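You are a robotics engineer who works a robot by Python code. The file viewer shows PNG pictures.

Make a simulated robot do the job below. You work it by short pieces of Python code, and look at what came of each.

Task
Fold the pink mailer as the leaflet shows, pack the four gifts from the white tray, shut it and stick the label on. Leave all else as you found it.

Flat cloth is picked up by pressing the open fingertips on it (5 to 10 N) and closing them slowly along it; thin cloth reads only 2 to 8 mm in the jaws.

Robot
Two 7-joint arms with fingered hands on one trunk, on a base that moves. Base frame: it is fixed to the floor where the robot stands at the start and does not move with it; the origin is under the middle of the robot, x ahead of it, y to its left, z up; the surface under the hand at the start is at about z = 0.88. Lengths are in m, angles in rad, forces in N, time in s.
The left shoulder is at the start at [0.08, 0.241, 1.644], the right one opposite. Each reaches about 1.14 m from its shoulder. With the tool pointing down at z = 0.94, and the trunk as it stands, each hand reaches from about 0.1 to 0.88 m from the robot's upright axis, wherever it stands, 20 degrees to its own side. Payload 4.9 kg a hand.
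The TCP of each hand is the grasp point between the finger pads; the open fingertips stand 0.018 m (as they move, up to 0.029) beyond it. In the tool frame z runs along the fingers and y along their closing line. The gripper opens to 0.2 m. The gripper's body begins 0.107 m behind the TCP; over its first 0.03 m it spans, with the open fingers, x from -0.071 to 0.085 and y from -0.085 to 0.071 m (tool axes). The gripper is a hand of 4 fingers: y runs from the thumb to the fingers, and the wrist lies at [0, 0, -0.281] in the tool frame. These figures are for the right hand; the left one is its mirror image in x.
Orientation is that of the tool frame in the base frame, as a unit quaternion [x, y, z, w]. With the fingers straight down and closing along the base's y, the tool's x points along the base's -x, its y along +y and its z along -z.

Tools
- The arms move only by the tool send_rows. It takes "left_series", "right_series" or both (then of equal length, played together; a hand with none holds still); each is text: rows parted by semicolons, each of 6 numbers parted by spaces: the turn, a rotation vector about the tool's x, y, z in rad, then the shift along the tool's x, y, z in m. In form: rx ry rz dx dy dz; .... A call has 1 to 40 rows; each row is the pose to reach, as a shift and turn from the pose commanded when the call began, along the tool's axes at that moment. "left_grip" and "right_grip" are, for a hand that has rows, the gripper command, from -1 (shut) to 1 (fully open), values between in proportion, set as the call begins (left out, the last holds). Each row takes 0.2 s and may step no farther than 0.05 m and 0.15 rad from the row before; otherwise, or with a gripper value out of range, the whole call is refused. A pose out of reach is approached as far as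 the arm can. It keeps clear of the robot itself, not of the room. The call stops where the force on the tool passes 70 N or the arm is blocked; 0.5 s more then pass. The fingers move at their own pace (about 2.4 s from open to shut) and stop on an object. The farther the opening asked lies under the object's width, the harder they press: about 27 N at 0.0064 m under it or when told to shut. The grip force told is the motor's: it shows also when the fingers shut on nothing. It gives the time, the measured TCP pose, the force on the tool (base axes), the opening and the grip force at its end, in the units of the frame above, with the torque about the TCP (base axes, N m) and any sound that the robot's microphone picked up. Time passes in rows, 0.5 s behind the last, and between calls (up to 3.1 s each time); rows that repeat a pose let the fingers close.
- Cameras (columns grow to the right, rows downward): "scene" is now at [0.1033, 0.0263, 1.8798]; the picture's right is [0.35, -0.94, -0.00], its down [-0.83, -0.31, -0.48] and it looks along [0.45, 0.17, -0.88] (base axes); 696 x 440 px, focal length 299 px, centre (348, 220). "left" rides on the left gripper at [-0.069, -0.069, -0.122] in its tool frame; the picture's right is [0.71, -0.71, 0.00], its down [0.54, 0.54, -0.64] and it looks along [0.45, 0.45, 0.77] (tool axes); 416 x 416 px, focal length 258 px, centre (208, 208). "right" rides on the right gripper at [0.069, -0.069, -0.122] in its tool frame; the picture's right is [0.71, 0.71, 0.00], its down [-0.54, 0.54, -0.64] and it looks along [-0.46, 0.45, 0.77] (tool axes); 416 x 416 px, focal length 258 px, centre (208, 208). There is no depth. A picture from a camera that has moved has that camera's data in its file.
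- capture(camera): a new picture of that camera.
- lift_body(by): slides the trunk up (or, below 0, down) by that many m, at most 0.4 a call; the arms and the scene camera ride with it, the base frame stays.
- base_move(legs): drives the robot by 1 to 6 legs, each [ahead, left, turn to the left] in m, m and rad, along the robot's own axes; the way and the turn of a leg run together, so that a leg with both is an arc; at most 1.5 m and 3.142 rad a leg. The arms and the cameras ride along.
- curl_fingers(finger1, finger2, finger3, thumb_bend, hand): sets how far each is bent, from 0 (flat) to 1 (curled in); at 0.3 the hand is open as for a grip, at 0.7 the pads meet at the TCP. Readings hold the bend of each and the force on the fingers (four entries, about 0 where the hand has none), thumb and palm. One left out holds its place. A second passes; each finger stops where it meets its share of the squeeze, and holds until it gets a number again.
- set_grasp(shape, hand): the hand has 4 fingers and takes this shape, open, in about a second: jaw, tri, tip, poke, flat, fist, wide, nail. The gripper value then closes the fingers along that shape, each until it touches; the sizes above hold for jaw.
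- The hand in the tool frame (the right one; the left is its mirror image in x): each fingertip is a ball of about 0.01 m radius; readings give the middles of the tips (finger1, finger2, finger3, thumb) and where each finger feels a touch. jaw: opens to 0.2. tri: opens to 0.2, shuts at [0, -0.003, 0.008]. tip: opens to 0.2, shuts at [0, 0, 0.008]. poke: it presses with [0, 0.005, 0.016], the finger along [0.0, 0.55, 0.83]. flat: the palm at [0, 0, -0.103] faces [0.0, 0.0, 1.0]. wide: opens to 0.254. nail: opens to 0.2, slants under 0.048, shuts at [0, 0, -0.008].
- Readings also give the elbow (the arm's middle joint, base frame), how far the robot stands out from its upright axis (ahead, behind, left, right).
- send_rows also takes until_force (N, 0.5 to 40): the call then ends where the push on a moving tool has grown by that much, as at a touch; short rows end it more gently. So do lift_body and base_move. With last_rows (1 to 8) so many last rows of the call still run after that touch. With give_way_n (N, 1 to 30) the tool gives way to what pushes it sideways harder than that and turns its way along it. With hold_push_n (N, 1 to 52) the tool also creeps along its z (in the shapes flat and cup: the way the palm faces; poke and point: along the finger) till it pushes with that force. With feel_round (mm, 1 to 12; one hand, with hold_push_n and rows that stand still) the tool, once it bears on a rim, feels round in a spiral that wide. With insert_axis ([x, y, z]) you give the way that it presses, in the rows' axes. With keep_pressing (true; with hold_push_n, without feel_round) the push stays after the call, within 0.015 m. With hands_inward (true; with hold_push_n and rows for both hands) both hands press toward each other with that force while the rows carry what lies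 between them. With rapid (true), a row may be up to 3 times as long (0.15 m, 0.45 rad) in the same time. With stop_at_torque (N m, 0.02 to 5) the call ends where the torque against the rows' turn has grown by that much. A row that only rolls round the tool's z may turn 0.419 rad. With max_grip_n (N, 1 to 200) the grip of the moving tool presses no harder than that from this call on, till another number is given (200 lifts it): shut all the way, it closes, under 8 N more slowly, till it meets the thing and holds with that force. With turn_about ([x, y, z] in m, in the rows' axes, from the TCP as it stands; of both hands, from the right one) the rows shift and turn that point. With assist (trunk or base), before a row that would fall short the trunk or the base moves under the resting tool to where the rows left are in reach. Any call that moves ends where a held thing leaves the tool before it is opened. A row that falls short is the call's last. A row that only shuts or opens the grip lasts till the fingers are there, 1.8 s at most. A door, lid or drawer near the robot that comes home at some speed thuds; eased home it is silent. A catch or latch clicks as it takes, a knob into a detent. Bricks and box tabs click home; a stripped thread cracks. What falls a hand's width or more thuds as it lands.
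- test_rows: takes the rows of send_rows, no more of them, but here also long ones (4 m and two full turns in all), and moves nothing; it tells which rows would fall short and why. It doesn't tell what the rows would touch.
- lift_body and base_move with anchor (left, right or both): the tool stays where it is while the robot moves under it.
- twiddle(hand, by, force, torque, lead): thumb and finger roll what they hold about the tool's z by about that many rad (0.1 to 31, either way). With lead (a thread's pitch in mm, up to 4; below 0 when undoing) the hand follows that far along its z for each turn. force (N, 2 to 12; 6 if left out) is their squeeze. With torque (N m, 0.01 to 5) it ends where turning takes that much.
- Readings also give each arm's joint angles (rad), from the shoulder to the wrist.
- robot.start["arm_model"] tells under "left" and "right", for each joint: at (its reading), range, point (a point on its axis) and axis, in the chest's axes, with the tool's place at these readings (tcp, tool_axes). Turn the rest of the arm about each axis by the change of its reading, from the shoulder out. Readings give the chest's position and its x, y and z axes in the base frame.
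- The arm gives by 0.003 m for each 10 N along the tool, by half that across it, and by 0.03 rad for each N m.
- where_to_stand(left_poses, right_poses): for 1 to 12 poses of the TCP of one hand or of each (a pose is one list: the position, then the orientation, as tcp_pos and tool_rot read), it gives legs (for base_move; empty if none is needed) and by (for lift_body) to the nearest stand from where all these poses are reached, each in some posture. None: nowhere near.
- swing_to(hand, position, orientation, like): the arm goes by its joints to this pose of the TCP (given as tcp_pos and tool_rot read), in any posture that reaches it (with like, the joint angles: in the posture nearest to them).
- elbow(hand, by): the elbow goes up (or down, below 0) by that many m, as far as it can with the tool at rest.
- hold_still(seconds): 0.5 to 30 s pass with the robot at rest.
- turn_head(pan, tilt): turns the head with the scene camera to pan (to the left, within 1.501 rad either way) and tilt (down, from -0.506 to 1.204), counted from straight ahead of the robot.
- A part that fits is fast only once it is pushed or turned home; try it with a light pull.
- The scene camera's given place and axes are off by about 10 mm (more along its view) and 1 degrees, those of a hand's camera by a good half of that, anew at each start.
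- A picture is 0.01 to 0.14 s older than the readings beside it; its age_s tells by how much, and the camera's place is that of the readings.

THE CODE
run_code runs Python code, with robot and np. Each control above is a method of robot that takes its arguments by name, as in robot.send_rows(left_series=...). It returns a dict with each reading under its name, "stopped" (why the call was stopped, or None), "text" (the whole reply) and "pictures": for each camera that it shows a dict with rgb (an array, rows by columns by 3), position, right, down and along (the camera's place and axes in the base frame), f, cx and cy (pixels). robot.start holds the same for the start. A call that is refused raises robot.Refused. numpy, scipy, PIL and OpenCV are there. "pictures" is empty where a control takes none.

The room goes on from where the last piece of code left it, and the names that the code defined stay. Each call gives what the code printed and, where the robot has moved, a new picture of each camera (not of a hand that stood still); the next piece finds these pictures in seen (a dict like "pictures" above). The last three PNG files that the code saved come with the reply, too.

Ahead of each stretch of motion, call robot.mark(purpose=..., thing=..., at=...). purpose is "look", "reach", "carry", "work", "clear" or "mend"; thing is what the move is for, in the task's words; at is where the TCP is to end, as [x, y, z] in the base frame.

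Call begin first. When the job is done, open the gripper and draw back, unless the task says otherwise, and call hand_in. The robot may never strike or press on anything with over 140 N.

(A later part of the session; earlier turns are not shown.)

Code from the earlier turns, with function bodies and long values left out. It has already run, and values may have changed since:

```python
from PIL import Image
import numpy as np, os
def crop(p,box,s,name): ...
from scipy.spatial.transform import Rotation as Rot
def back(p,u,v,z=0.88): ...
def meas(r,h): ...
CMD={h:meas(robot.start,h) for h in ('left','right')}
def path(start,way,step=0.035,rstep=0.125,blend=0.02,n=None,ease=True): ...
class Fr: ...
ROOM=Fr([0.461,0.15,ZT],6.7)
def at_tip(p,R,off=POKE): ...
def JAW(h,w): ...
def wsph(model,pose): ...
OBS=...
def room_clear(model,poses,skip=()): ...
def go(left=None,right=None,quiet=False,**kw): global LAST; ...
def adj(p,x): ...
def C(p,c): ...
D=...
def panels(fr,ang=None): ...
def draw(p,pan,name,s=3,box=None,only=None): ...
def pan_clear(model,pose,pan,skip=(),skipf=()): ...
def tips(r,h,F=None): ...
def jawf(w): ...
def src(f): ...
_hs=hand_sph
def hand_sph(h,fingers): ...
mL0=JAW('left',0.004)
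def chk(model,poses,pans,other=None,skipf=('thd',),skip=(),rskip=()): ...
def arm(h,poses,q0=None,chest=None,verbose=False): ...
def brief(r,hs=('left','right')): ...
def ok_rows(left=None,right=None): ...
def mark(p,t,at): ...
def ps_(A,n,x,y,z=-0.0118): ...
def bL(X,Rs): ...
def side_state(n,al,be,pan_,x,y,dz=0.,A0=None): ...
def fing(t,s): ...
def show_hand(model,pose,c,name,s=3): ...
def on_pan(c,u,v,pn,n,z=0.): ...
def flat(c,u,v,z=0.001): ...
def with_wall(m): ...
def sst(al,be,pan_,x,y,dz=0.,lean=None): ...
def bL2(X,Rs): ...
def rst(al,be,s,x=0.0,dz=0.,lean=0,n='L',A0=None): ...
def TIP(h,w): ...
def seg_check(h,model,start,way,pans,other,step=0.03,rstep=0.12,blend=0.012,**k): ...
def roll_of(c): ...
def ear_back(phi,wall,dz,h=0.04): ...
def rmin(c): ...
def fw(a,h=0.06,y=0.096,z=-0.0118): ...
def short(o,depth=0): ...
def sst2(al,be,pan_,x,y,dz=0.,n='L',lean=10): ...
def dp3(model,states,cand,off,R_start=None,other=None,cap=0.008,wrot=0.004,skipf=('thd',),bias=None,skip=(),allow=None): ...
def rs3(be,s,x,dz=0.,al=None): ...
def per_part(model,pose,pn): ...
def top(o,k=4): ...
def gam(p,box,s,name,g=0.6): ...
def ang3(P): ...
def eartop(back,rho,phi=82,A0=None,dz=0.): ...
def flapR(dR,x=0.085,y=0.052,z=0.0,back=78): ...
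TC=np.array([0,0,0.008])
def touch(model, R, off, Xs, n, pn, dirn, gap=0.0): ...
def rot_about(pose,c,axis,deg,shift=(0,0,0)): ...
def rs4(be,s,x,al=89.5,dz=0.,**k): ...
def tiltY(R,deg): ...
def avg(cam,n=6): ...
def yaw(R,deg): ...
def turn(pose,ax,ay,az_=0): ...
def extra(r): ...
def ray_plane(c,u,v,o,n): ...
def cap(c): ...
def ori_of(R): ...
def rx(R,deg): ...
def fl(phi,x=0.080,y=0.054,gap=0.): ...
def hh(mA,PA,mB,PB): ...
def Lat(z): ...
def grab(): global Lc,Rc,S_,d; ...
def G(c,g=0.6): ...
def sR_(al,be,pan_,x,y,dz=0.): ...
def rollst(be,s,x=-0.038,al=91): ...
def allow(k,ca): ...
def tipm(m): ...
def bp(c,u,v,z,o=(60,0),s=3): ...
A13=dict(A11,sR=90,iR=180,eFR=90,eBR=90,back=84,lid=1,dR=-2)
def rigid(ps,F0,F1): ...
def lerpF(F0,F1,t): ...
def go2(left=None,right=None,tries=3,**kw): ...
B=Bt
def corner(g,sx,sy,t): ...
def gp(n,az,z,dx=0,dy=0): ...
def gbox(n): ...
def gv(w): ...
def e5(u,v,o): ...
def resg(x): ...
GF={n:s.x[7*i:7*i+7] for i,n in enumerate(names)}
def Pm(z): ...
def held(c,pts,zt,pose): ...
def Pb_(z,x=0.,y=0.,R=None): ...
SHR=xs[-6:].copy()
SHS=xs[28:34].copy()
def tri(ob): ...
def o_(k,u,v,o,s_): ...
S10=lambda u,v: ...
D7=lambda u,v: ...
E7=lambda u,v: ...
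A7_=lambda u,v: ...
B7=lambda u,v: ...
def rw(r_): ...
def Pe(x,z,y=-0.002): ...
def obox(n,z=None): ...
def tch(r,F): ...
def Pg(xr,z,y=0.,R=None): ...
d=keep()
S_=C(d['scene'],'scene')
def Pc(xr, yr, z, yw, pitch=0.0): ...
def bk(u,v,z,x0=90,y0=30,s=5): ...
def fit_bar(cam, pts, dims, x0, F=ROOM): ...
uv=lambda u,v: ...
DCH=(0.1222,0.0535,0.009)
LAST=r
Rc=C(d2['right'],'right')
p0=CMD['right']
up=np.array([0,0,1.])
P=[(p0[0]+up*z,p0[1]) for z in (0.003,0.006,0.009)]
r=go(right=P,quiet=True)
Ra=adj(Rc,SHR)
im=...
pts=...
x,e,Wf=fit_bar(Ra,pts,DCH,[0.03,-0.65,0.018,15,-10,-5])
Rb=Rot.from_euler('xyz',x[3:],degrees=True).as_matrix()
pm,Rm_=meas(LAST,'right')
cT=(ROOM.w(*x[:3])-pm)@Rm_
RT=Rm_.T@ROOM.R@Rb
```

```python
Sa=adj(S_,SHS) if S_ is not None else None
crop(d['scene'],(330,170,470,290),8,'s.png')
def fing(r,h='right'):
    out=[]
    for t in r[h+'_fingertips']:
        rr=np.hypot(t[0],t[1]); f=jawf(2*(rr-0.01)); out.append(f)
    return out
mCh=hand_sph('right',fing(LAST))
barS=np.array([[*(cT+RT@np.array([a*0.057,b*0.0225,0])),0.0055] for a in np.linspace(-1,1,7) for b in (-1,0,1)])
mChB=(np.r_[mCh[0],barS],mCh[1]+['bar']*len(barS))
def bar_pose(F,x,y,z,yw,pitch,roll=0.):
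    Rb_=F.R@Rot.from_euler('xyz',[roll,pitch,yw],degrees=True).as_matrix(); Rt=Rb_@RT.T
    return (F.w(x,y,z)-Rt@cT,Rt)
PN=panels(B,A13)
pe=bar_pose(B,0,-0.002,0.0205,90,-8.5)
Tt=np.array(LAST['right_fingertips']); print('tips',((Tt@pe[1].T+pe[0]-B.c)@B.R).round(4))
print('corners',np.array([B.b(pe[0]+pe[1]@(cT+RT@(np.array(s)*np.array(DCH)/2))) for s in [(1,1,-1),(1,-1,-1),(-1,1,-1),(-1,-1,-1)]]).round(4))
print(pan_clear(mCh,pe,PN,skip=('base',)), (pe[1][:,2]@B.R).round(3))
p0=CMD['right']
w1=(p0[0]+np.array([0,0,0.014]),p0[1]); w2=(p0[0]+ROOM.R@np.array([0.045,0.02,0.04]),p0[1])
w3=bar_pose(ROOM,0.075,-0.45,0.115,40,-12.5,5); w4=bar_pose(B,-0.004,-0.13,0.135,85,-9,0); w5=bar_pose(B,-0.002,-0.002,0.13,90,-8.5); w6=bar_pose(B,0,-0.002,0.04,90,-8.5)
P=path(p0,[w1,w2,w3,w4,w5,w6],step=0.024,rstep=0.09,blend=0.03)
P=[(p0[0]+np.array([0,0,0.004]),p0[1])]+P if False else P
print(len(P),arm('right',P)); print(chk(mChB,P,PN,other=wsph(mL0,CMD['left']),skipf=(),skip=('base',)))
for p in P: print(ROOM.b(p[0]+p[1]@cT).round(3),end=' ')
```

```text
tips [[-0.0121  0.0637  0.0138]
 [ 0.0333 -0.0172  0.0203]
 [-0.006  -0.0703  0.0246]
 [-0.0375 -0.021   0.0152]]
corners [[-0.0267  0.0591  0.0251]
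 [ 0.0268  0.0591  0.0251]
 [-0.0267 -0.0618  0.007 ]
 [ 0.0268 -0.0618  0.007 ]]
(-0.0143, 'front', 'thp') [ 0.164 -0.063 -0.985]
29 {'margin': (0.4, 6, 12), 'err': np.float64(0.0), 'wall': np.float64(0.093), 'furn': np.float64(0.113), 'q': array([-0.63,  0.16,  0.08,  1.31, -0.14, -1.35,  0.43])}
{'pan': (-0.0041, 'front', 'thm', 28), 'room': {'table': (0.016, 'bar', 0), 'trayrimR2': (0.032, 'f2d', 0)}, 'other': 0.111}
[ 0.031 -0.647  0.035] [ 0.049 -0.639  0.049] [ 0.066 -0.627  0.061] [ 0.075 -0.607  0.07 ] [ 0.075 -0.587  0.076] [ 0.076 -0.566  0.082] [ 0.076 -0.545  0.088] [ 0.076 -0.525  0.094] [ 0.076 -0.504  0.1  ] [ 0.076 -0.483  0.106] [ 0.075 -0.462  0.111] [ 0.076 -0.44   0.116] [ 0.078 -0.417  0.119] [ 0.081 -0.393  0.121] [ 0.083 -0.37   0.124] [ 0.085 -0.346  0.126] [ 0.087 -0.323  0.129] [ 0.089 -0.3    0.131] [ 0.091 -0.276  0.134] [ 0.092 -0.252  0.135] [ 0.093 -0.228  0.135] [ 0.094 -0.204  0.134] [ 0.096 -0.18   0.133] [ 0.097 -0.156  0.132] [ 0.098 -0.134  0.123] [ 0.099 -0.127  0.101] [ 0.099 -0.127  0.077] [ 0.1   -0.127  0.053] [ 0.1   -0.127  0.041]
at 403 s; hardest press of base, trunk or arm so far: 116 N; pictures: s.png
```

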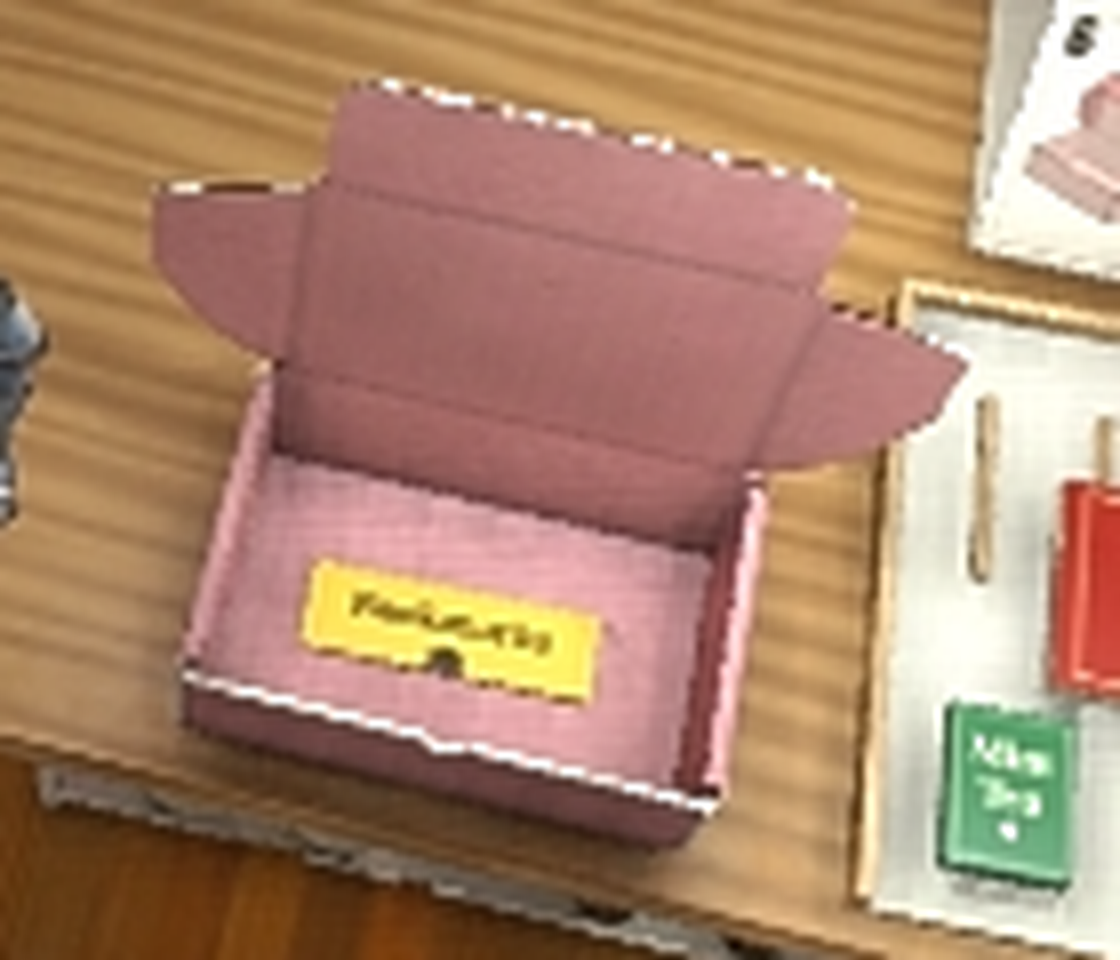

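```python
Sa=adj(C(d['scene'],'scene'),SHS)
print('marks',[B.b(back(Sa,330+u/8,170+v/8,0.887)).round(3) for u,v in [(318,560),(602,612),(588,702),(300,643)]])
CR=[(1,1,-1),(1,-1,-1),(-1,1,-1),(-1,-1,-1)]
for roll in (4,6,8,10):
  for X in (0,0.004):
    pe=bar_pose(B,X,-0.002,0.0205,90,-8.5,roll)
    tz=((Tt@pe[1].T+pe[0]-B.c)@B.R)[:,2]; cz=np.array([B.b(pe[0]+pe[1]@(cT+RT@(np.array(s)*np.array(DCH)/2))) for s in CR])[:,2]
    pp=per_part(mCh,pe,{k:PN[k] for k in ('front','back','lid','iL','iR','tuck')})
    print(roll,X,tz.round(4),cz.round(4),sorted([(round(v,4),k) for k,v in pp.items()])[:3])
```

```text
marks [array([0.021, 0.071, 0.006]), array([ 0.032, -0.068,  0.006]), array([-0.016, -0.071,  0.006]), array([-0.024,  0.068,  0.006])]
4 0 [0.0147 0.018  0.025  0.0178] [0.0269 0.0232 0.0089 0.0052] [(-0.0101, ('front', 'thp')), (-0.0028, ('front', 'thm')), (0.0036, ('iR', 'f3'))]
4 0.004 [0.0147 0.018  0.025  0.0178] [0.0269 0.0232 0.0089 0.0052] [(-0.0061, ('front', 'thp')), (0.0012, ('front', 'thm')), (0.0036, ('iR', 'f3'))]
6 0 [0.0151 0.0169 0.0252 0.0191] [0.0279 0.0223 0.0098 0.0043] [(-0.0079, ('front', 'thp')), (-0.001, ('front', 'thm')), (0.0037, ('iR', 'f3'))]
6 0.004 [0.0151 0.0169 0.0252 0.0191] [0.0279 0.0223 0.0098 0.0043] [(-0.0039, ('front', 'thp')), (0.003, ('front', 'thm')), (0.0037, ('iR', 'f3'))]
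8 0 [0.0156 0.0157 0.0253 0.0204] [0.0288 0.0214 0.0107 0.0034] [(-0.0055, ('front', 'thp')), (0.0009, ('front', 'thm')), (0.0037, ('iR', 'f3'))]
8 0.004 [0.0156 0.0157 0.0253 0.0204] [0.0288 0.0214 0.0107 0.0034] [(-0.0016, ('front', 'thp')), (0.0015, ('lid', 'f2')), (0.0025, ('back', 'f2'))]
10 0 [0.0161 0.0146 0.0254 0.0217] [0.0297 0.0206 0.0117 0.0025] [(-0.0026, ('front', 'thp')), (0.0028, ('front', 'thm')), (0.0031, ('lid', 'f2'))]
10 0.004 [0.0161 0.0146 0.0254 0.0217] [0.0297 0.0206 0.0117 0.0025] [(-0.0009, ('lid', 'f2')), (-0.0004, ('back', 'f2')), (0.0011, ('front', 'thp'))]
at 403 s; hardest press of base, trunk or arm so far: 116 N; pictures: none, as the robot has not moved
```

```python
def mrad(rs,h='right'): return hand_sph(h,[jawf(2*(r_-0.01)) for r_ in rs])
mOp=mrad([0.092,0.046,0.056,0.036])
sub={k:PN[k] for k in ('front','back','lid','iL','iR','tuck')}
for yw in (105,110,115,70):
  for roll in (9,):
   for X,Y in ((0.002,0.0),(0.003,0.004)):
    pe=bar_pose(B,X,Y,0.022,yw,-8.5,roll)
    tz=((Tt@pe[1].T+pe[0]-B.c)@B.R); cz=np.array([B.b(pe[0]+pe[1]@(cT+RT@(np.array(s)*np.array(DCH)/2))) for s in CR])
    print(yw,roll,X,Y,tz[:,2].round(4),cz[:,2].round(4))
    for m in (mCh,mOp): print('    ',sorted([(round(v,4),k) for k,v in per_part(m,pe,sub).items()])[:4])
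```

```text
105 9 0.002 0.0 [0.0174 0.0167 0.0269 0.0225] [0.0308 0.0225 0.0127 0.0044]
     [(0.0029, ('lid', 'f2')), (0.004, ('back', 'f2')), (0.0053, ('front', 'thp')), (0.0085, ('iR', 'f3'))]
     [(0.0001, ('front', 'thp')), (0.0004, ('lid', 'f2')), (0.002, ('back', 'f2')), (0.0057, ('front', 'thm'))]
105 9 0.003 0.004 [0.0174 0.0167 0.0269 0.0225] [0.0308 0.0225 0.0127 0.0044]
     [(0.0019, ('lid', 'f2')), (0.0031, ('back', 'f2')), (0.0063, ('front', 'thp')), (0.0121, ('iR', 'f3'))]
     [(-0.0006, ('lid', 'f2')), (0.001, ('front', 'thp')), (0.0012, ('back', 'f2')), (0.0067, ('front', 'thm'))]
110 9 0.002 0.0 [0.0174 0.0167 0.0269 0.0225] [0.0308 0.0225 0.0127 0.0044]
     [(0.0041, ('lid', 'f2')), (0.0051, ('back', 'f2')), (0.0087, ('front', 'thp')), (0.0105, ('iR', 'f3'))]
     [(0.0016, ('lid', 'f2')), (0.0031, ('back', 'f2')), (0.0035, ('front', 'thp')), (0.0092, ('front', 'thm'))]
110 9 0.003 0.004 [0.0174 0.0167 0.0269 0.0225] [0.0308 0.0225 0.0127 0.0044]
     [(0.0031, ('lid', 'f2')), (0.0041, ('back', 'f2')), (0.0096, ('front', 'thp')), (0.0142, ('iR', 'f3'))]
     [(0.0006, ('lid', 'f2')), (0.0023, ('back', 'f2')), (0.0045, ('front', 'thp')), (0.0102, ('front', 'thm'))]
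115 9 0.002 0.0 [0.0174 0.0167 0.0269 0.0225] [0.0308 0.0225 0.0127 0.0044]
     [(0.0057, ('lid', 'f2')), (0.0066, ('back', 'f2')), (0.0125, ('front', 'thp')), (0.0132, ('iR', 'f3'))]
     [(0.0034, ('lid', 'f2')), (0.0047, ('back', 'f2')), (0.0075, ('front', 'thp')), (0.0119, ('iR', 'f3'))]
115 9 0.003 0.004 [0.0174 0.0167 0.0269 0.0225] [0.0308 0.0225 0.0127 0.0044]
     [(0.0047, ('lid', 'f2')), (0.0057, ('back', 'f2')), (0.0135, ('front', 'thp')), (0.0169, ('iR', 'f3'))]
     [(0.0024, ('lid', 'f2')), (0.0038, ('back', 'f2')), (0.0085, ('front', 'thp')), (0.0142, ('front', 'thm'))]
70 9 0.002 0.0 [0.0174 0.0167 0.0269 0.0225] [0.0308 0.0225 0.0127 0.0044]
     [(-0.0035, ('front', 'thp')), (0.0016, ('front', 'thm')), (0.0085, ('lid', 'f2')), (0.0093, ('back', 'f2'))]
     [(-0.0074, ('front', 'thp')), (-0.004, ('front', 'thm')), (0.0059, ('lid', 'f2')), (0.007, ('back', 'f2'))]
70 9 0.003 0.004 [0.0174 0.0167 0.0269 0.0225] [0.0308 0.0225 0.0127 0.0044]
     [(-0.0026, ('front', 'thp')), (0.0026, ('front', 'thm')), (0.0075, ('lid', 'f2')), (0.0083, ('back', 'f2'))]
     [(-0.0068, ('front', 'thp')), (-0.003, ('front', 'thm')), (0.0049, ('lid', 'f2')), (0.0061, ('back', 'f2'))]
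at 403 s; hardest press of base, trunk or arm so far: 116 N; pictures: none, as the robot has not moved
```

```python
p0=CMD['right']
w1=(p0[0]+np.array([0,0,0.015]),p0[1]); w2=(p0[0]+ROOM.R@np.array([0.042,0.02,0.034]),p0[1])
w3=bar_pose(ROOM,0.076,-0.555,0.066,15,-14,9)
P=path(p0,[w1,w2,w3],step=0.016,rstep=0.07,blend=0.012)
print(len(P),arm('right',P),room_clear(mChB,P))
mark('carry','chocolate',bar_pose(B,0.001,0.003,0.022,112,-8.5,9)[0])
r=go(right=P,quiet=True); brief(r,('right',)); print(r['right_bend'],r['right_fingertips'], r.get('right_touch'))
```

```text
10 {'margin': (0.5, 6, 9), 'err': np.float64(0.0), 'wall': np.float64(0.092), 'furn': np.float64(0.15), 'q': array([-0.15,  0.15,  0.53,  1.41, -0.06, -1.51,  0.74])} {'table': (0.014, 'bar', 0), 'trayrimR2': (0.03, 'f2d', 0), 'book': (0.028, 'f1d', 6)}
t 405.6 stopped None
  right [0.5819, -0.3923, 0.9537] F [-0.3, 0.0, -0.5] ff [0.1, 7.2, 0.1, 0.0, 7.1, 0.1] w 0.0704 q [-0.143, 0.152, 0.52, 1.412, -0.059, -1.511, 0.737] elb [0.1861, -0.2464, 1.2863]
[0.41, 0.52, 0.53, 0.65] [[0.0828, 0.0001, 0.0084], [-0.0012, 0.0478, 0.0181], [-0.052, 0.0005, 0.0079], [-0.0001, -0.021, 0.0083]] [None, [-0.0002, 0.0415, 0.0164], None, [0.0004, -0.0136, 0.0097]]
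at 406 s; hardest press of base, trunk or arm so far: 116 N; pictures: scene, right
```

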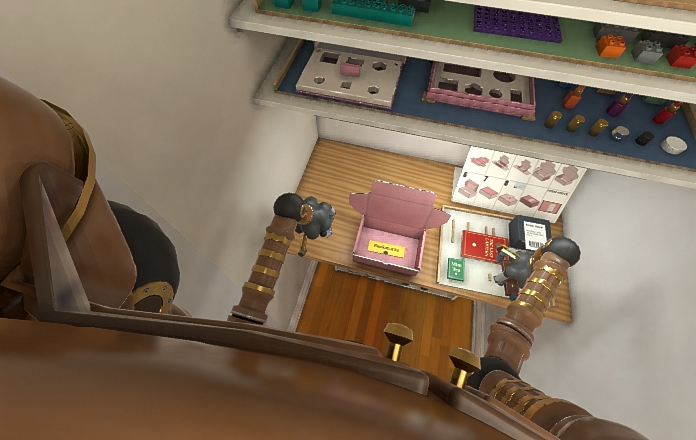

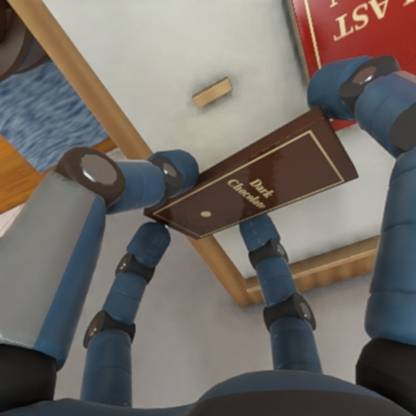

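```python
grab(); Ra=adj(Rc,SHR)
im=Image.fromarray((255*(d['right']['rgb']/255.)**0.6).astype('uint8')).crop((100,40,380,300)).resize((1400,1300),Image.LANCZOS); im.save('r.png')
```

```text
at 406 s; hardest press of base, trunk or arm so far: 116 N; pictures: r.png
```

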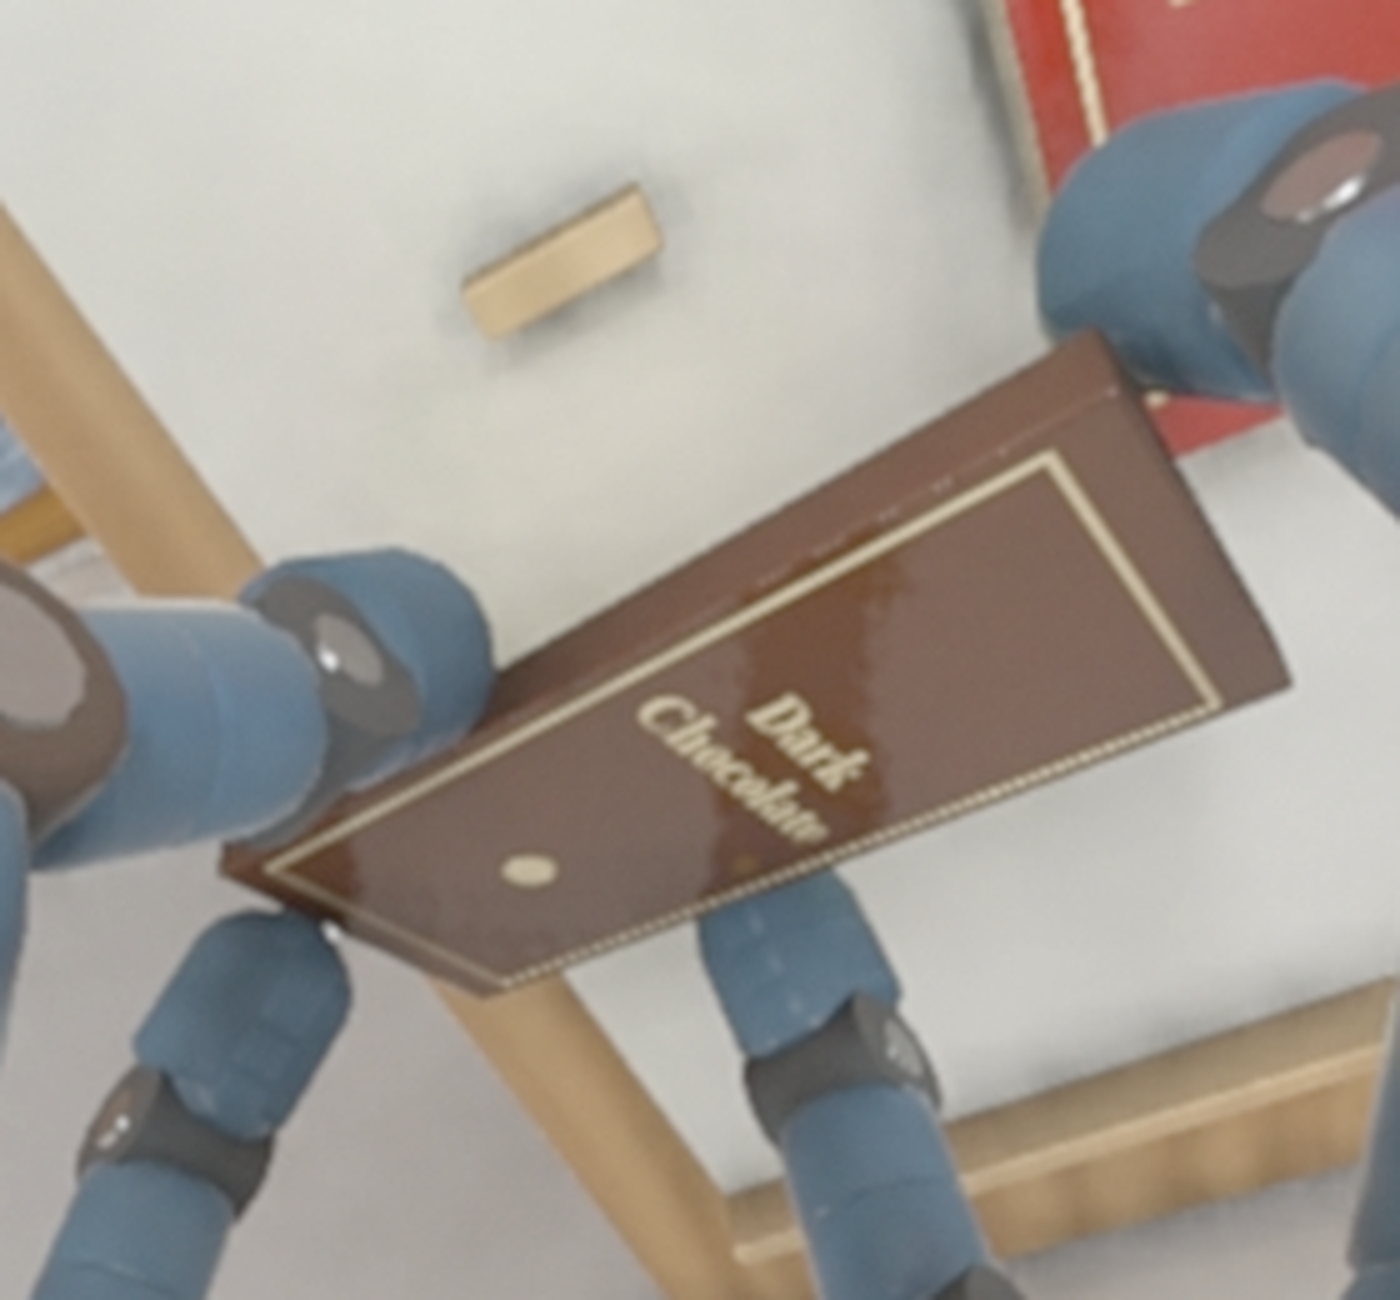

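```python
pts=[((1,1,1),uv(1118,388)),((1,-1,1),uv(1294,686)),((-1,-1,1),uv(484,999)),((-1,1,1),uv(220,872)),((1,1,-1),uv(1091,328)),((-1,1,-1),uv(222,845))]
x,e,Wf=fit_bar(Ra,pts,DCH,[0.076,-0.56,0.066,15,-14,15]); print(x.round(4),e)
Rb=Rot.from_euler('xyz',x[3:],degrees=True).as_matrix()
print('tips in bar frame',((tips(LAST,'right',ROOM)-x[:3])@Rb).round(4))
pm,Rm_=meas(LAST,'right'); cT=(ROOM.w(*x[:3])-pm)@Rm_; RT=Rm_.T@ROOM.R@Rb; print(cT.round(4),RT.round(3))
Tt=np.array(LAST['right_fingertips']); mCh=hand_sph('right',fing(LAST)); mOp=mrad([0.092,0.051,0.056,0.031])
barS=np.array([[*(cT+RT@np.array([a*0.057,b*0.0225,0])),0.0055] for a in np.linspace(-1,1,7) for b in (-1,0,1)])
mChB=(np.r_[mCh[0],barS],mCh[1]+['bar']*len(barS))
for yw in (110,):
  for roll in (6,10,14):
   for X,Y in ((0.002,0.003),(0.005,0.003)):
    pe=bar_pose(B,X,Y,0.022,yw,-8.5,roll)
    tz=((Tt@pe[1].T+pe[0]-B.c)@B.R); cz=np.array([B.b(pe[0]+pe[1]@(cT+RT@(np.array(s)*np.array(DCH)/2))) for s in CR])
    print(yw,roll,X,Y,tz[:,2].round(4),cz[:,2].round(4),(pe[1][:,2]@B.R).round(2))
    for m in (mCh,mOp): print('    ',sorted([(round(v,4),k) for k,v in per_part(m,pe,sub).items()])[:4])
```

```text
[  0.0774  -0.562    0.0645  14.6636 -12.8983  14.544 ] 1.2939364225992114
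tips in bar frame [[ 0.0642  0.018  -0.0165]
 [-0.0154 -0.0339  0.0037]
 [-0.0674  0.0124  0.0124]
 [-0.0187  0.0351 -0.0041]]
[0.0159 0.0156 0.0098] [[ 0.977  0.04  -0.21 ]
 [ 0.092 -0.965  0.245]
 [-0.193 -0.258 -0.947]]
110 6 0.002 0.003 [0.0171 0.0198 0.0255 0.0188] [0.0294 0.0238 0.0113 0.0058] [ 0.16  0.01 -0.99]
     [(0.0021, ('front', 'thp')), (0.0059, ('iR', 'f3')), (0.0092, ('front', 'thm')), (0.0148, ('front', 'f1'))]
     [(-0.0075, ('front', 'thp')), (0.0003, ('front', 'thm')), (0.0045, ('iR', 'f3')), (0.0141, ('lid', 'f2'))]
110 6 0.005 0.003 [0.0171 0.0198 0.0255 0.0188] [0.0294 0.0238 0.0113 0.0058] [ 0.16  0.01 -0.99]
     [(0.0051, ('front', 'thp')), (0.0059, ('iR', 'f3')), (0.0122, ('front', 'thm')), (0.0127, ('lid', 'f2'))]
     [(-0.0045, ('front', 'thp')), (0.0033, ('front', 'thm')), (0.0045, ('iR', 'f3')), (0.0111, ('lid', 'f2'))]
110 10 0.002 0.003 [0.0185 0.0175 0.0263 0.0212] [0.0312 0.0221 0.0132 0.004 ] [ 0.1  -0.01 -0.99]
     [(0.0064, ('front', 'thp')), (0.008, ('iR', 'f3')), (0.0108, ('lid', 'f2')), (0.0126, ('front', 'thm'))]
     [(-0.0031, ('front', 'thp')), (0.0039, ('front', 'thm')), (0.0067, ('iR', 'f3')), (0.0092, ('lid', 'f2'))]
110 10 0.005 0.003 [0.0185 0.0175 0.0263 0.0212] [0.0312 0.0221 0.0132 0.004 ] [ 0.1  -0.01 -0.99]
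     [(0.0078, ('lid', 'f2')), (0.008, ('iR', 'f3')), (0.0094, ('front', 'thp')), (0.0113, ('back', 'f2'))]
     [(-0.0002, ('front', 'thp')), (0.0062, ('lid', 'f2')), (0.0067, ('iR', 'f3')), (0.0068, ('front', 'thm'))]
110 14 0.002 0.003 [0.02   0.0151 0.0269 0.0237] [0.0331 0.0203 0.0151 0.0023] [ 0.04 -0.04 -1.  ]
     [(0.0062, ('lid', 'f2')), (0.0081, ('back', 'f2')), (0.01, ('iR', 'f3')), (0.0111, ('front', 'thp'))]
     [(0.002, ('front', 'thp')), (0.0046, ('lid', 'f2')), (0.0069, ('back', 'f2')), (0.0077, ('front', 'thm'))]
110 14 0.005 0.003 [0.02   0.0151 0.0269 0.0237] [0.0331 0.0203 0.0151 0.0023] [ 0.04 -0.04 -1.  ]
     [(0.0033, ('lid', 'f2')), (0.0055, ('back', 'f2')), (0.01, ('iR', 'f3')), (0.0141, ('front', 'thp'))]
     [(0.0016, ('lid', 'f2')), (0.0044, ('back', 'f2')), (0.0049, ('front', 'thp')), (0.0087, ('iR', 'f3'))]
at 406 s; hardest press of base, trunk or arm so far: 116 N; pictures: none, as the robot has not moved
```

```python
p0=CMD['right']
w3=bar_pose(ROOM,0.078,-0.42,0.105,58,-11,13); w4=bar_pose(B,-0.006,-0.15,0.128,100,-9,11); w5=bar_pose(B,0.003,0.003,0.122,110,-8.5,11); w6=bar_pose(B,0.0045,0.003,0.04,110,-8.5,11); w7=bar_pose(B,0.0045,0.003,0.0237,110,-8.5,11)
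P=path(p0,[w3,w4,w5,w6],step=0.026,rstep=0.11,blend=0.03)+path(w6,[w7],step=0.006,ease=False)
a=arm('right',P); c=chk(mChB,P,PN,other=wsph(mL0,CMD['left']),skipf=(),skip=('base',)); print(len(P),a,c)
assert a['margin'][0]>0.25 and c['pan'][0]>0.004 and c['other']>0.03 and ok_rows(right=P)
r=go(right=P,quiet=True); brief(r,('right',)); print(r['right_bend'],r['right_fingertips'], r.get('right_touch'), tips(r,'right',B).round(4))
```

```text
26 {'margin': (0.37, 6, 13), 'err': np.float64(0.0), 'wall': np.float64(0.189), 'furn': np.float64(0.093), 'q': array([-0.57,  0.21,  0.08,  1.21, -0.07, -1.35, -0.01])} {'pan': (0.0073, 'lid', 'f2p', 25), 'room': {'book': (0.034, 'f1d', 0), 'table': (0.007, 'bar', 25)}, 'other': 0.12}
t 411.3 stopped None
  right [0.5749, 0.0193, 0.9136] F [0.1, 0.6, 1.1] ff [0.6, 7.1, 1.1, 0.0, 7.3, 0.1] w 0.0705 q [-0.59, 0.208, 0.101, 1.22, -0.075, -1.354, -0.009] elb [0.1904, -0.1707, 1.2967]
[0.41, 0.52, 0.53, 0.65] [[0.0828, 0.0001, 0.0084], [-0.0012, 0.0478, 0.0181], [-0.052, 0.0005, 0.0079], [-0.0001, -0.021, 0.0083]] [[0.0764, 0.0004, -0.0002], [0.0002, 0.0414, 0.0171], [-0.047, -0.0015, 0.0151], [0.0002, -0.0143, 0.0106]] [[-0.0348  0.0571  0.0195]
 [ 0.0438  0.0002  0.0177]
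 [ 0.0209 -0.0654  0.0273]
 [-0.0199 -0.0271  0.0226]]
at 411 s; hardest press of base, trunk or arm so far: 116 N; pictures: scene, right
```

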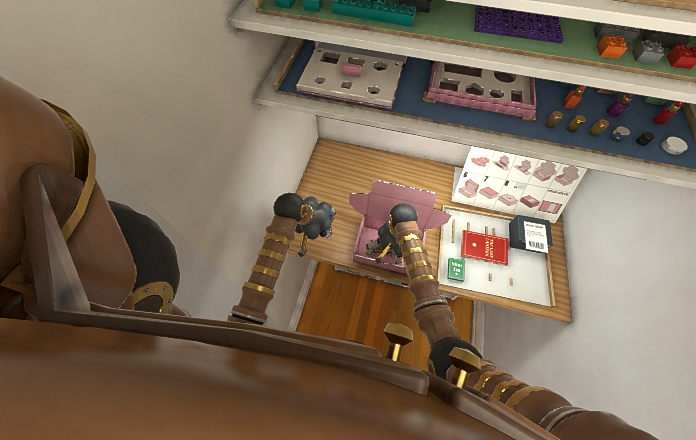

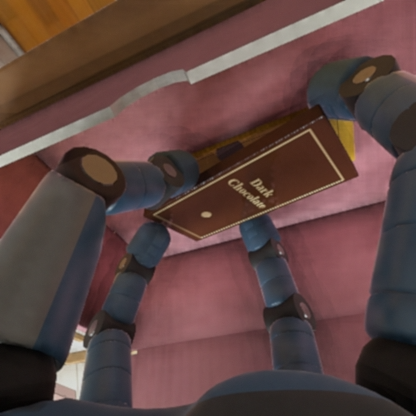

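```python
grab()
mark('clear','chocolate',CMD['right'][0])
r=robot.curl_fingers(finger1=0.365,finger2=0.52,finger3=0.505,thumb_bend=0.62,hand='right'); LAST=r
brief(r,('right',)); print(r['right_bend'],r['right_fingertips'], r.get('right_touch'), tips(r,'right',B).round(4))
```

```text
t 413.3 stopped None
  right [0.5732, 0.0178, 0.9122] F [-0.9, 0.0, 0.1] ff [0.0, 1.7, 0.0, 0.0, 1.3, 0.0] w 0.0839 q [-0.588, 0.206, 0.101, 1.218, -0.073, -1.351, -0.014] elb [0.1904, -0.1707, 1.2967]
[0.36, 0.48, 0.5, 0.62] [[0.094, -0.0004, 0.0084], [-0.0006, 0.0641, 0.0105], [-0.059, 0.0004, 0.0083], [-0.0004, -0.0295, 0.0079]] [None, [-0.0056, 0.0959, -0.0513], None, [0.0046, -0.0797, -0.0475]] [[-0.0419  0.0657  0.0176]
 [ 0.0559  0.0064  0.0249]
 [ 0.022  -0.0731  0.0257]
 [-0.0293 -0.0323  0.021 ]]
at 413 s; hardest press of base, trunk or arm so far: 116 N; pictures: scene, right
```

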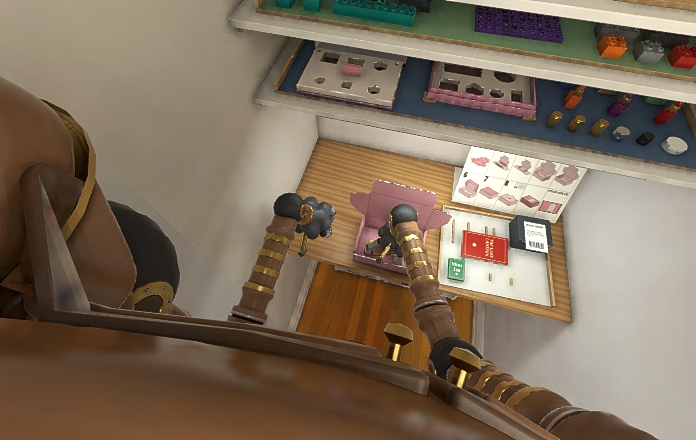

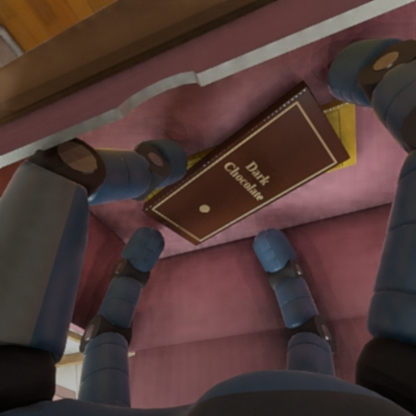

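```python
grab(); Ra=adj(Rc,SHR)
K={nm:B.b(back(Ra,u,v,0.88+0.0165)).round(4) for nm,(u,v) in dict(bl=(306,86),br=(349.5,157),fr=(196.5,246),fl=(143,209)).items()}
c=np.mean(list(K.values()),0); ax=(K['bl']+K['br']-K['fl']-K['fr'])/2; print(K,c,np.linalg.norm(ax),np.degrees(np.arctan2(ax[1],ax[0]))); CHOC_B=c
p0=CMD['right']; mNow=hand_sph('right',fing(LAST))
tx,ty,tyaw=GF['tea'][:3]
Rt0=ROOM.o(tyaw)
def Ptea(dx,dy,z): return at_tip(ROOM.w(tx+dx,ty+dy,z),Rt0,TC)
u1=(p0[0]+B.R@np.array([-0.002,0,0.05]),p0[1])
P1=path(p0,[u1],step=0.022,ease=False)
u2=at_tip(B.w(-0.005,-0.02,0.115),B.o(18),TC); u3=at_tip(B.w(-0.012,-0.19,0.118),B.o(8),TC)
P2=path(u1,[u2,u3,Ptea(0,-0.006,0.095),Ptea(0,-0.006,0.055)],step=0.038,blend=0.03)
mT=JAW('right',0.083)
print(len(P1),len(P2),arm('right',P1+P2),chk(mNow,P1,PN,skipf=(),skip=('base',)),chk(mT,P2,PN,skipf=(),skip=('base',)),chk(mNow,P2[:3],PN,skipf=(),skip=('base',)))
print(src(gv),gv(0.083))
```

```text
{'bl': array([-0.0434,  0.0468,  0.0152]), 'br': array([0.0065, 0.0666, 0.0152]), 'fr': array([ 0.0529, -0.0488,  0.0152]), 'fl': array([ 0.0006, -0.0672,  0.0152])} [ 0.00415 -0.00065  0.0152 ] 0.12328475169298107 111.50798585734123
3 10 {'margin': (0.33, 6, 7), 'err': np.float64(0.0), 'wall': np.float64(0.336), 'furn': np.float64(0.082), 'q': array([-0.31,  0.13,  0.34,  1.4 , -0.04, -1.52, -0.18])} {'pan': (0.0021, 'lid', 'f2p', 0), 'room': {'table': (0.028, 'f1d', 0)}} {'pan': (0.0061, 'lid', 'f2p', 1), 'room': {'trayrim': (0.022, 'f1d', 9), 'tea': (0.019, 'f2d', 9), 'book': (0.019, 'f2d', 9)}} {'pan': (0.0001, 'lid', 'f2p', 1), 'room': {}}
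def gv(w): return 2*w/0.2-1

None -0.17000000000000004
at 413 s; hardest press of base, trunk or arm so far: 116 N; pictures: none, as the robot has not moved
```

```python
u1=(p0[0]+B.R@np.array([-0.004,0,0.05]),p0[1]); P1=path(p0,[u1],step=0.022,ease=False)
u2=at_tip(B.w(-0.014,-0.02,0.115),B.o(20),TC); u3=at_tip(B.w(-0.018,-0.19,0.118),B.o(8),TC)
P2=path(u1,[u2,u3,Ptea(0,-0.006,0.095),Ptea(0,-0.006,0.055)],step=0.038,blend=0.03)
print(chk(mNow,P1+P2[:3],PN,skipf=(),skip=('base',))['pan'],chk(mT,P2,PN,skipf=(),skip=('base',))['pan'])
mark('clear','chocolate',P1[-1][0])
r=go2(right=P1); print(r['stopped'],r['right_finger forces'],tips(r,'right',B)[:,2].round(3))
assert tips(r,'right',B)[:,2].min()>0.055
mark('reach','tea',Ptea(0,-0.006,0.021)[0])
r=go2(right=P2,right_grip=gv(0.083)); brief(r,('right',)); print(r['right_shape'],r['right_fingertips'],tips(r,'right',ROOM).round(4))
```

```text
(0.0028, 'lid', 'f2p', 0) (0.0144, 'lid', 'f2p', 0)
  .. stopped in row 3 (right hand): the held thing left the tool; the commanded pose is now the measured one
None [0.0, 0.0, 0.0, 0.0, 0.1, 0.0] [0.07  0.077 0.079 0.073]
t 418.3 stopped None
  right [0.5846, -0.232, 0.9427] F [-0.1, 0.4, -0.3] ff [0.1, 0.0, 0.0, 0.0, 0.1, 0.0] w 0.0821 q [-0.283, 0.115, 0.302, 1.417, -0.03, -1.524, -0.171] elb [0.1716, -0.2265, 1.2876]
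jaw [[0.0506, 0.0006, 0.0081], [0.0003, 0.051, 0.0081], [-0.0508, 0.0003, 0.0075], [-0.0001, -0.0508, 0.0079]] [[ 0.0768 -0.3432  0.0547]
 [ 0.1291 -0.3915  0.0546]
 [ 0.0805 -0.4445  0.0551]
 [ 0.0274 -0.3959  0.0548]]
at 418 s; hardest press of base, trunk or arm so far: 116 N; pictures: scene, right
```

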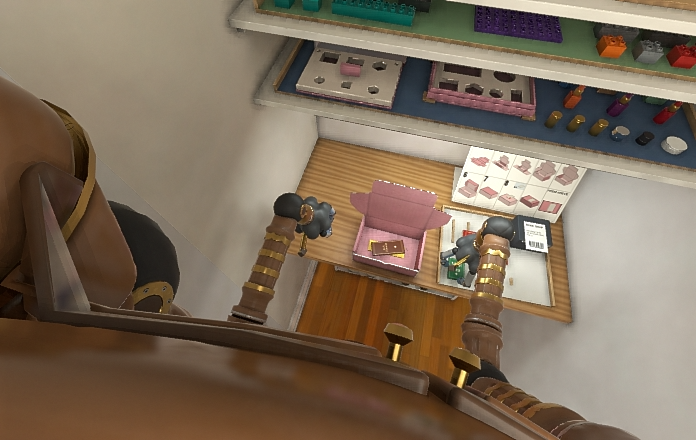

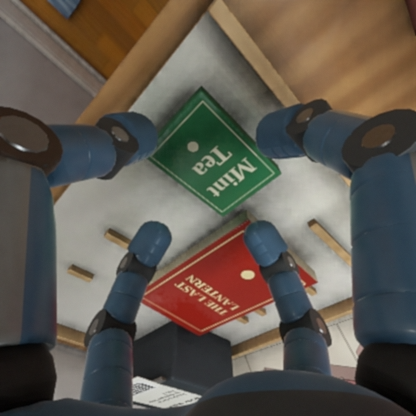

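```python
grab(); Ra=adj(Rc,SHR)
im=Image.fromarray((255*(d['right']['rgb']/255.)**0.6).astype('uint8')).crop((90,0,350,350)).resize((1040,1400),Image.LANCZOS); im.save('r.png')
draw(adj(S_,SHS),PN,'s.png',s=8,box=(330,170,470,290))
```

```text
at 418 s; hardest press of base, trunk or arm so far: 116 N; pictures: r.png, s.png
```

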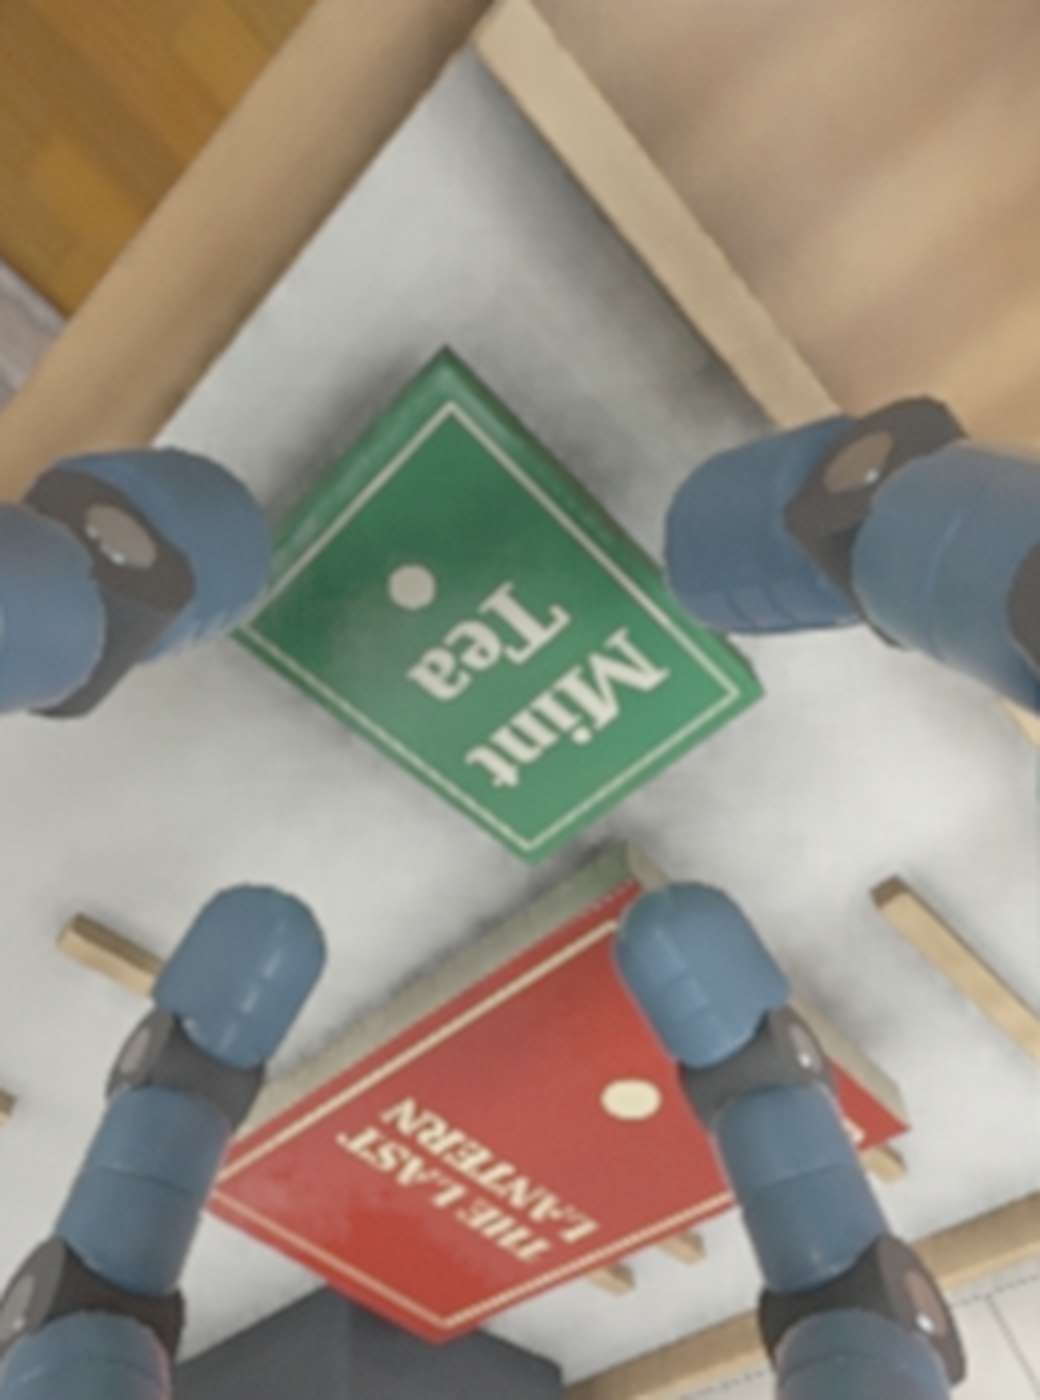

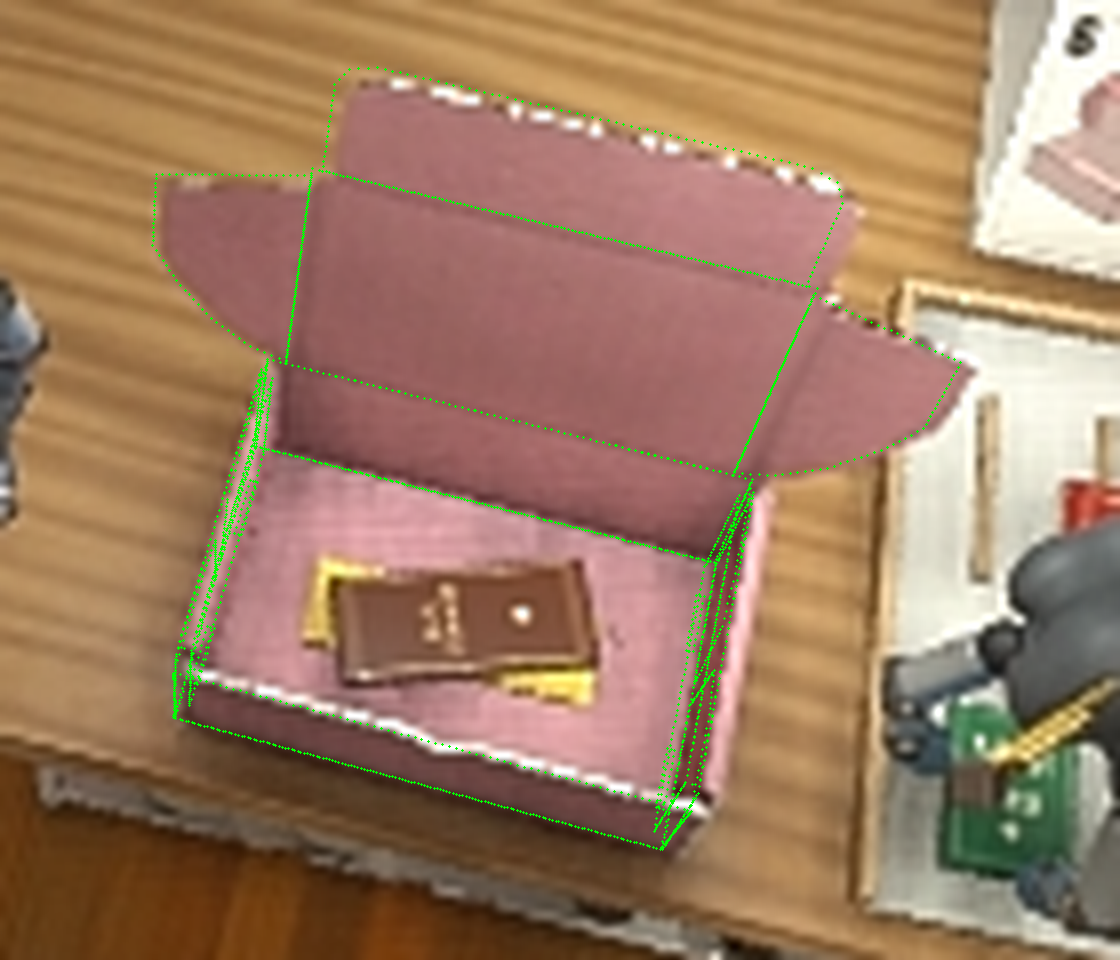

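```python
b4=lambda u,v,z: bk(u,v,z,90,0,4)
K={nm:b4(u,v,0.0262) for nm,(u,v) in dict(fl=(447,366),bl=(765,690),br=(534,866),fr=(230,637)).items()}
c=np.mean(list(K.values()),0); ax=(K['bl']+K['br']-K['fl']-K['fr'])/2; print(K,c,np.linalg.norm(ax),np.linalg.norm(K['bl']-K['br']),np.degrees(np.arctan2(ax[1],ax[0])))
print('tea bottom corner',b4(446,345,0.0163))
print('rim inner top',[b4(u,v,0.023) for u,v in [(470,38),(778,428)]],'outer top',[b4(u,v,0.023) for u,v in [(528,2),(838,410)]])
print('book top',[b4(u,v,0.0257) for u,v in [(642,876),(910,1127),(438,1345),(222,1148)]],'bottom',b4(622,841,0.0127))
```

```text
{'fl': array([ 0.0391, -0.3605,  0.0262]), 'bl': array([ 0.1171, -0.3568,  0.0262]), 'br': array([ 0.1208, -0.4143,  0.0262]), 'fr': array([ 0.0454, -0.4182,  0.0262])} [ 0.0806  -0.38745  0.0262 ] 0.07679407529230364 0.057618920503598466 2.8363244334930338
tea bottom corner [ 0.0386 -0.3605  0.0163]
rim inner top [array([ 0.0139, -0.3325,  0.023 ]), array([ 0.0806, -0.3303,  0.023 ])] outer top [array([ 0.0162, -0.325 ,  0.023 ]), array([ 0.0845, -0.3222,  0.023 ])]
book top [array([ 0.1385, -0.4   ,  0.0257]), array([ 0.2572, -0.4022,  0.0257]), array([ 0.2633, -0.5798,  0.0257]), array([ 0.1406, -0.5411,  0.0257])] bottom [ 0.1379 -0.4029  0.0127]
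at 418 s; hardest press of base, trunk or arm so far: 116 N; pictures: none, as the robot has not moved
```

```python
tx,ty=0.0800,-0.3878; Rt0=ROOM.o(5.3)
P=path(CMD['right'],[Ptea(0,-0.0058,0.038),Ptea(0,-0.0058,0.0216)],step=0.008,blend=0.003,ease=False)
r=go(right=P,quiet=True,until_force=3); brief(r,('right',)); T_=tips(r,'right',ROOM); print(T_.round(4))
if r['stopped'] is None and T_[:,2].max()<0.0235 and max(r['right_finger forces'])<1.5:
    mark('reach','tea',CMD['right'][0])
    r=go(right=[CMD['right']]*3,right_grip=-1,max_grip_n=12,quiet=True); brief(r,('right',)); print(r['right_grip_force'],r['right_fingertips'],r.get('right_touch'),tips(r,'right',ROOM).round(4))
```

```text
t 420.1 stopped None
  right [0.5852, -0.2323, 0.9109] F [-0.1, 0.2, 2.4] ff [1.6, 0.0, 0.0, 0.1, 0.0, 0.0] w 0.082 q [-0.271, 0.133, 0.297, 1.316, -0.037, -1.44, -0.23] elb [0.1775, -0.2261, 1.2855]
[[ 0.0744 -0.3438  0.0227]
 [ 0.1295 -0.3891  0.0229]
 [ 0.0838 -0.4447  0.0233]
 [ 0.0282 -0.399   0.0229]]
at 420 s; hardest press of base, trunk or arm so far: 116 N; pictures: scene, right
```

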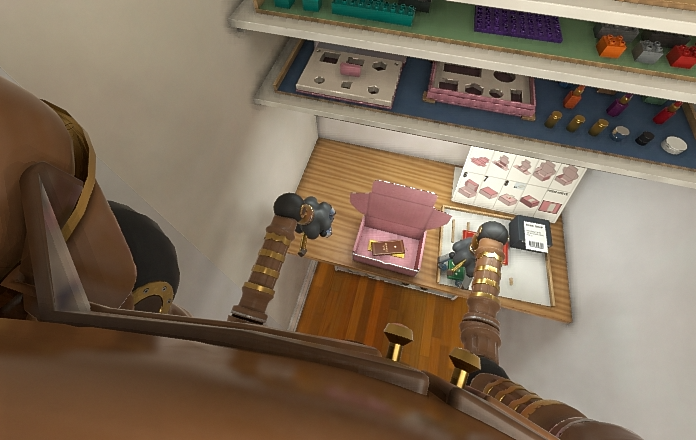

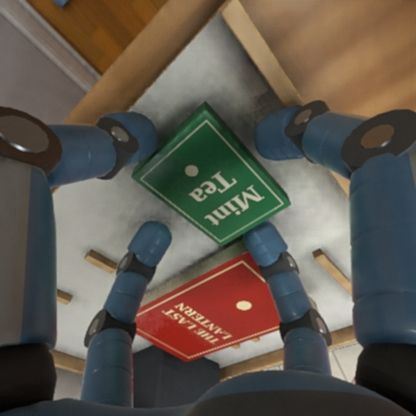

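```python
grab()
pg=Ptea(0.0003,-0.0075,0.0208)
r=go(right=[pg]*4,right_grip=-1,max_grip_n=12,quiet=True); brief(r,('right',)); print(r['right_grip_force'],r['right_fingertips'],r.get('right_touch'),tips(r,'right',ROOM).round(4))
```

```text
t 421.4 stopped None
  right [0.5864, -0.2324, 0.9081] F [-0.4, -0.6, -1.0] ff [0.1, 0.1, 0.1, 0.0, 0.0, 0.0] w 0.0732 q [-0.269, 0.134, 0.298, 1.311, -0.04, -1.435, -0.232] elb [0.1776, -0.2267, 1.2888]
0.1 [[0.0466, 0.0003, 0.0083], [-0.0007, 0.0501, 0.0094], [-0.033, 0.0001, 0.0077], [-0.0002, -0.0493, 0.0081]] None [[ 0.0759 -0.348   0.0197]
 [ 0.1299 -0.3904  0.0188]
 [ 0.0831 -0.4273  0.0205]
 [ 0.0309 -0.3993  0.0199]]
at 421 s; hardest press of base, trunk or arm so far: 116 N; pictures: scene, right
```

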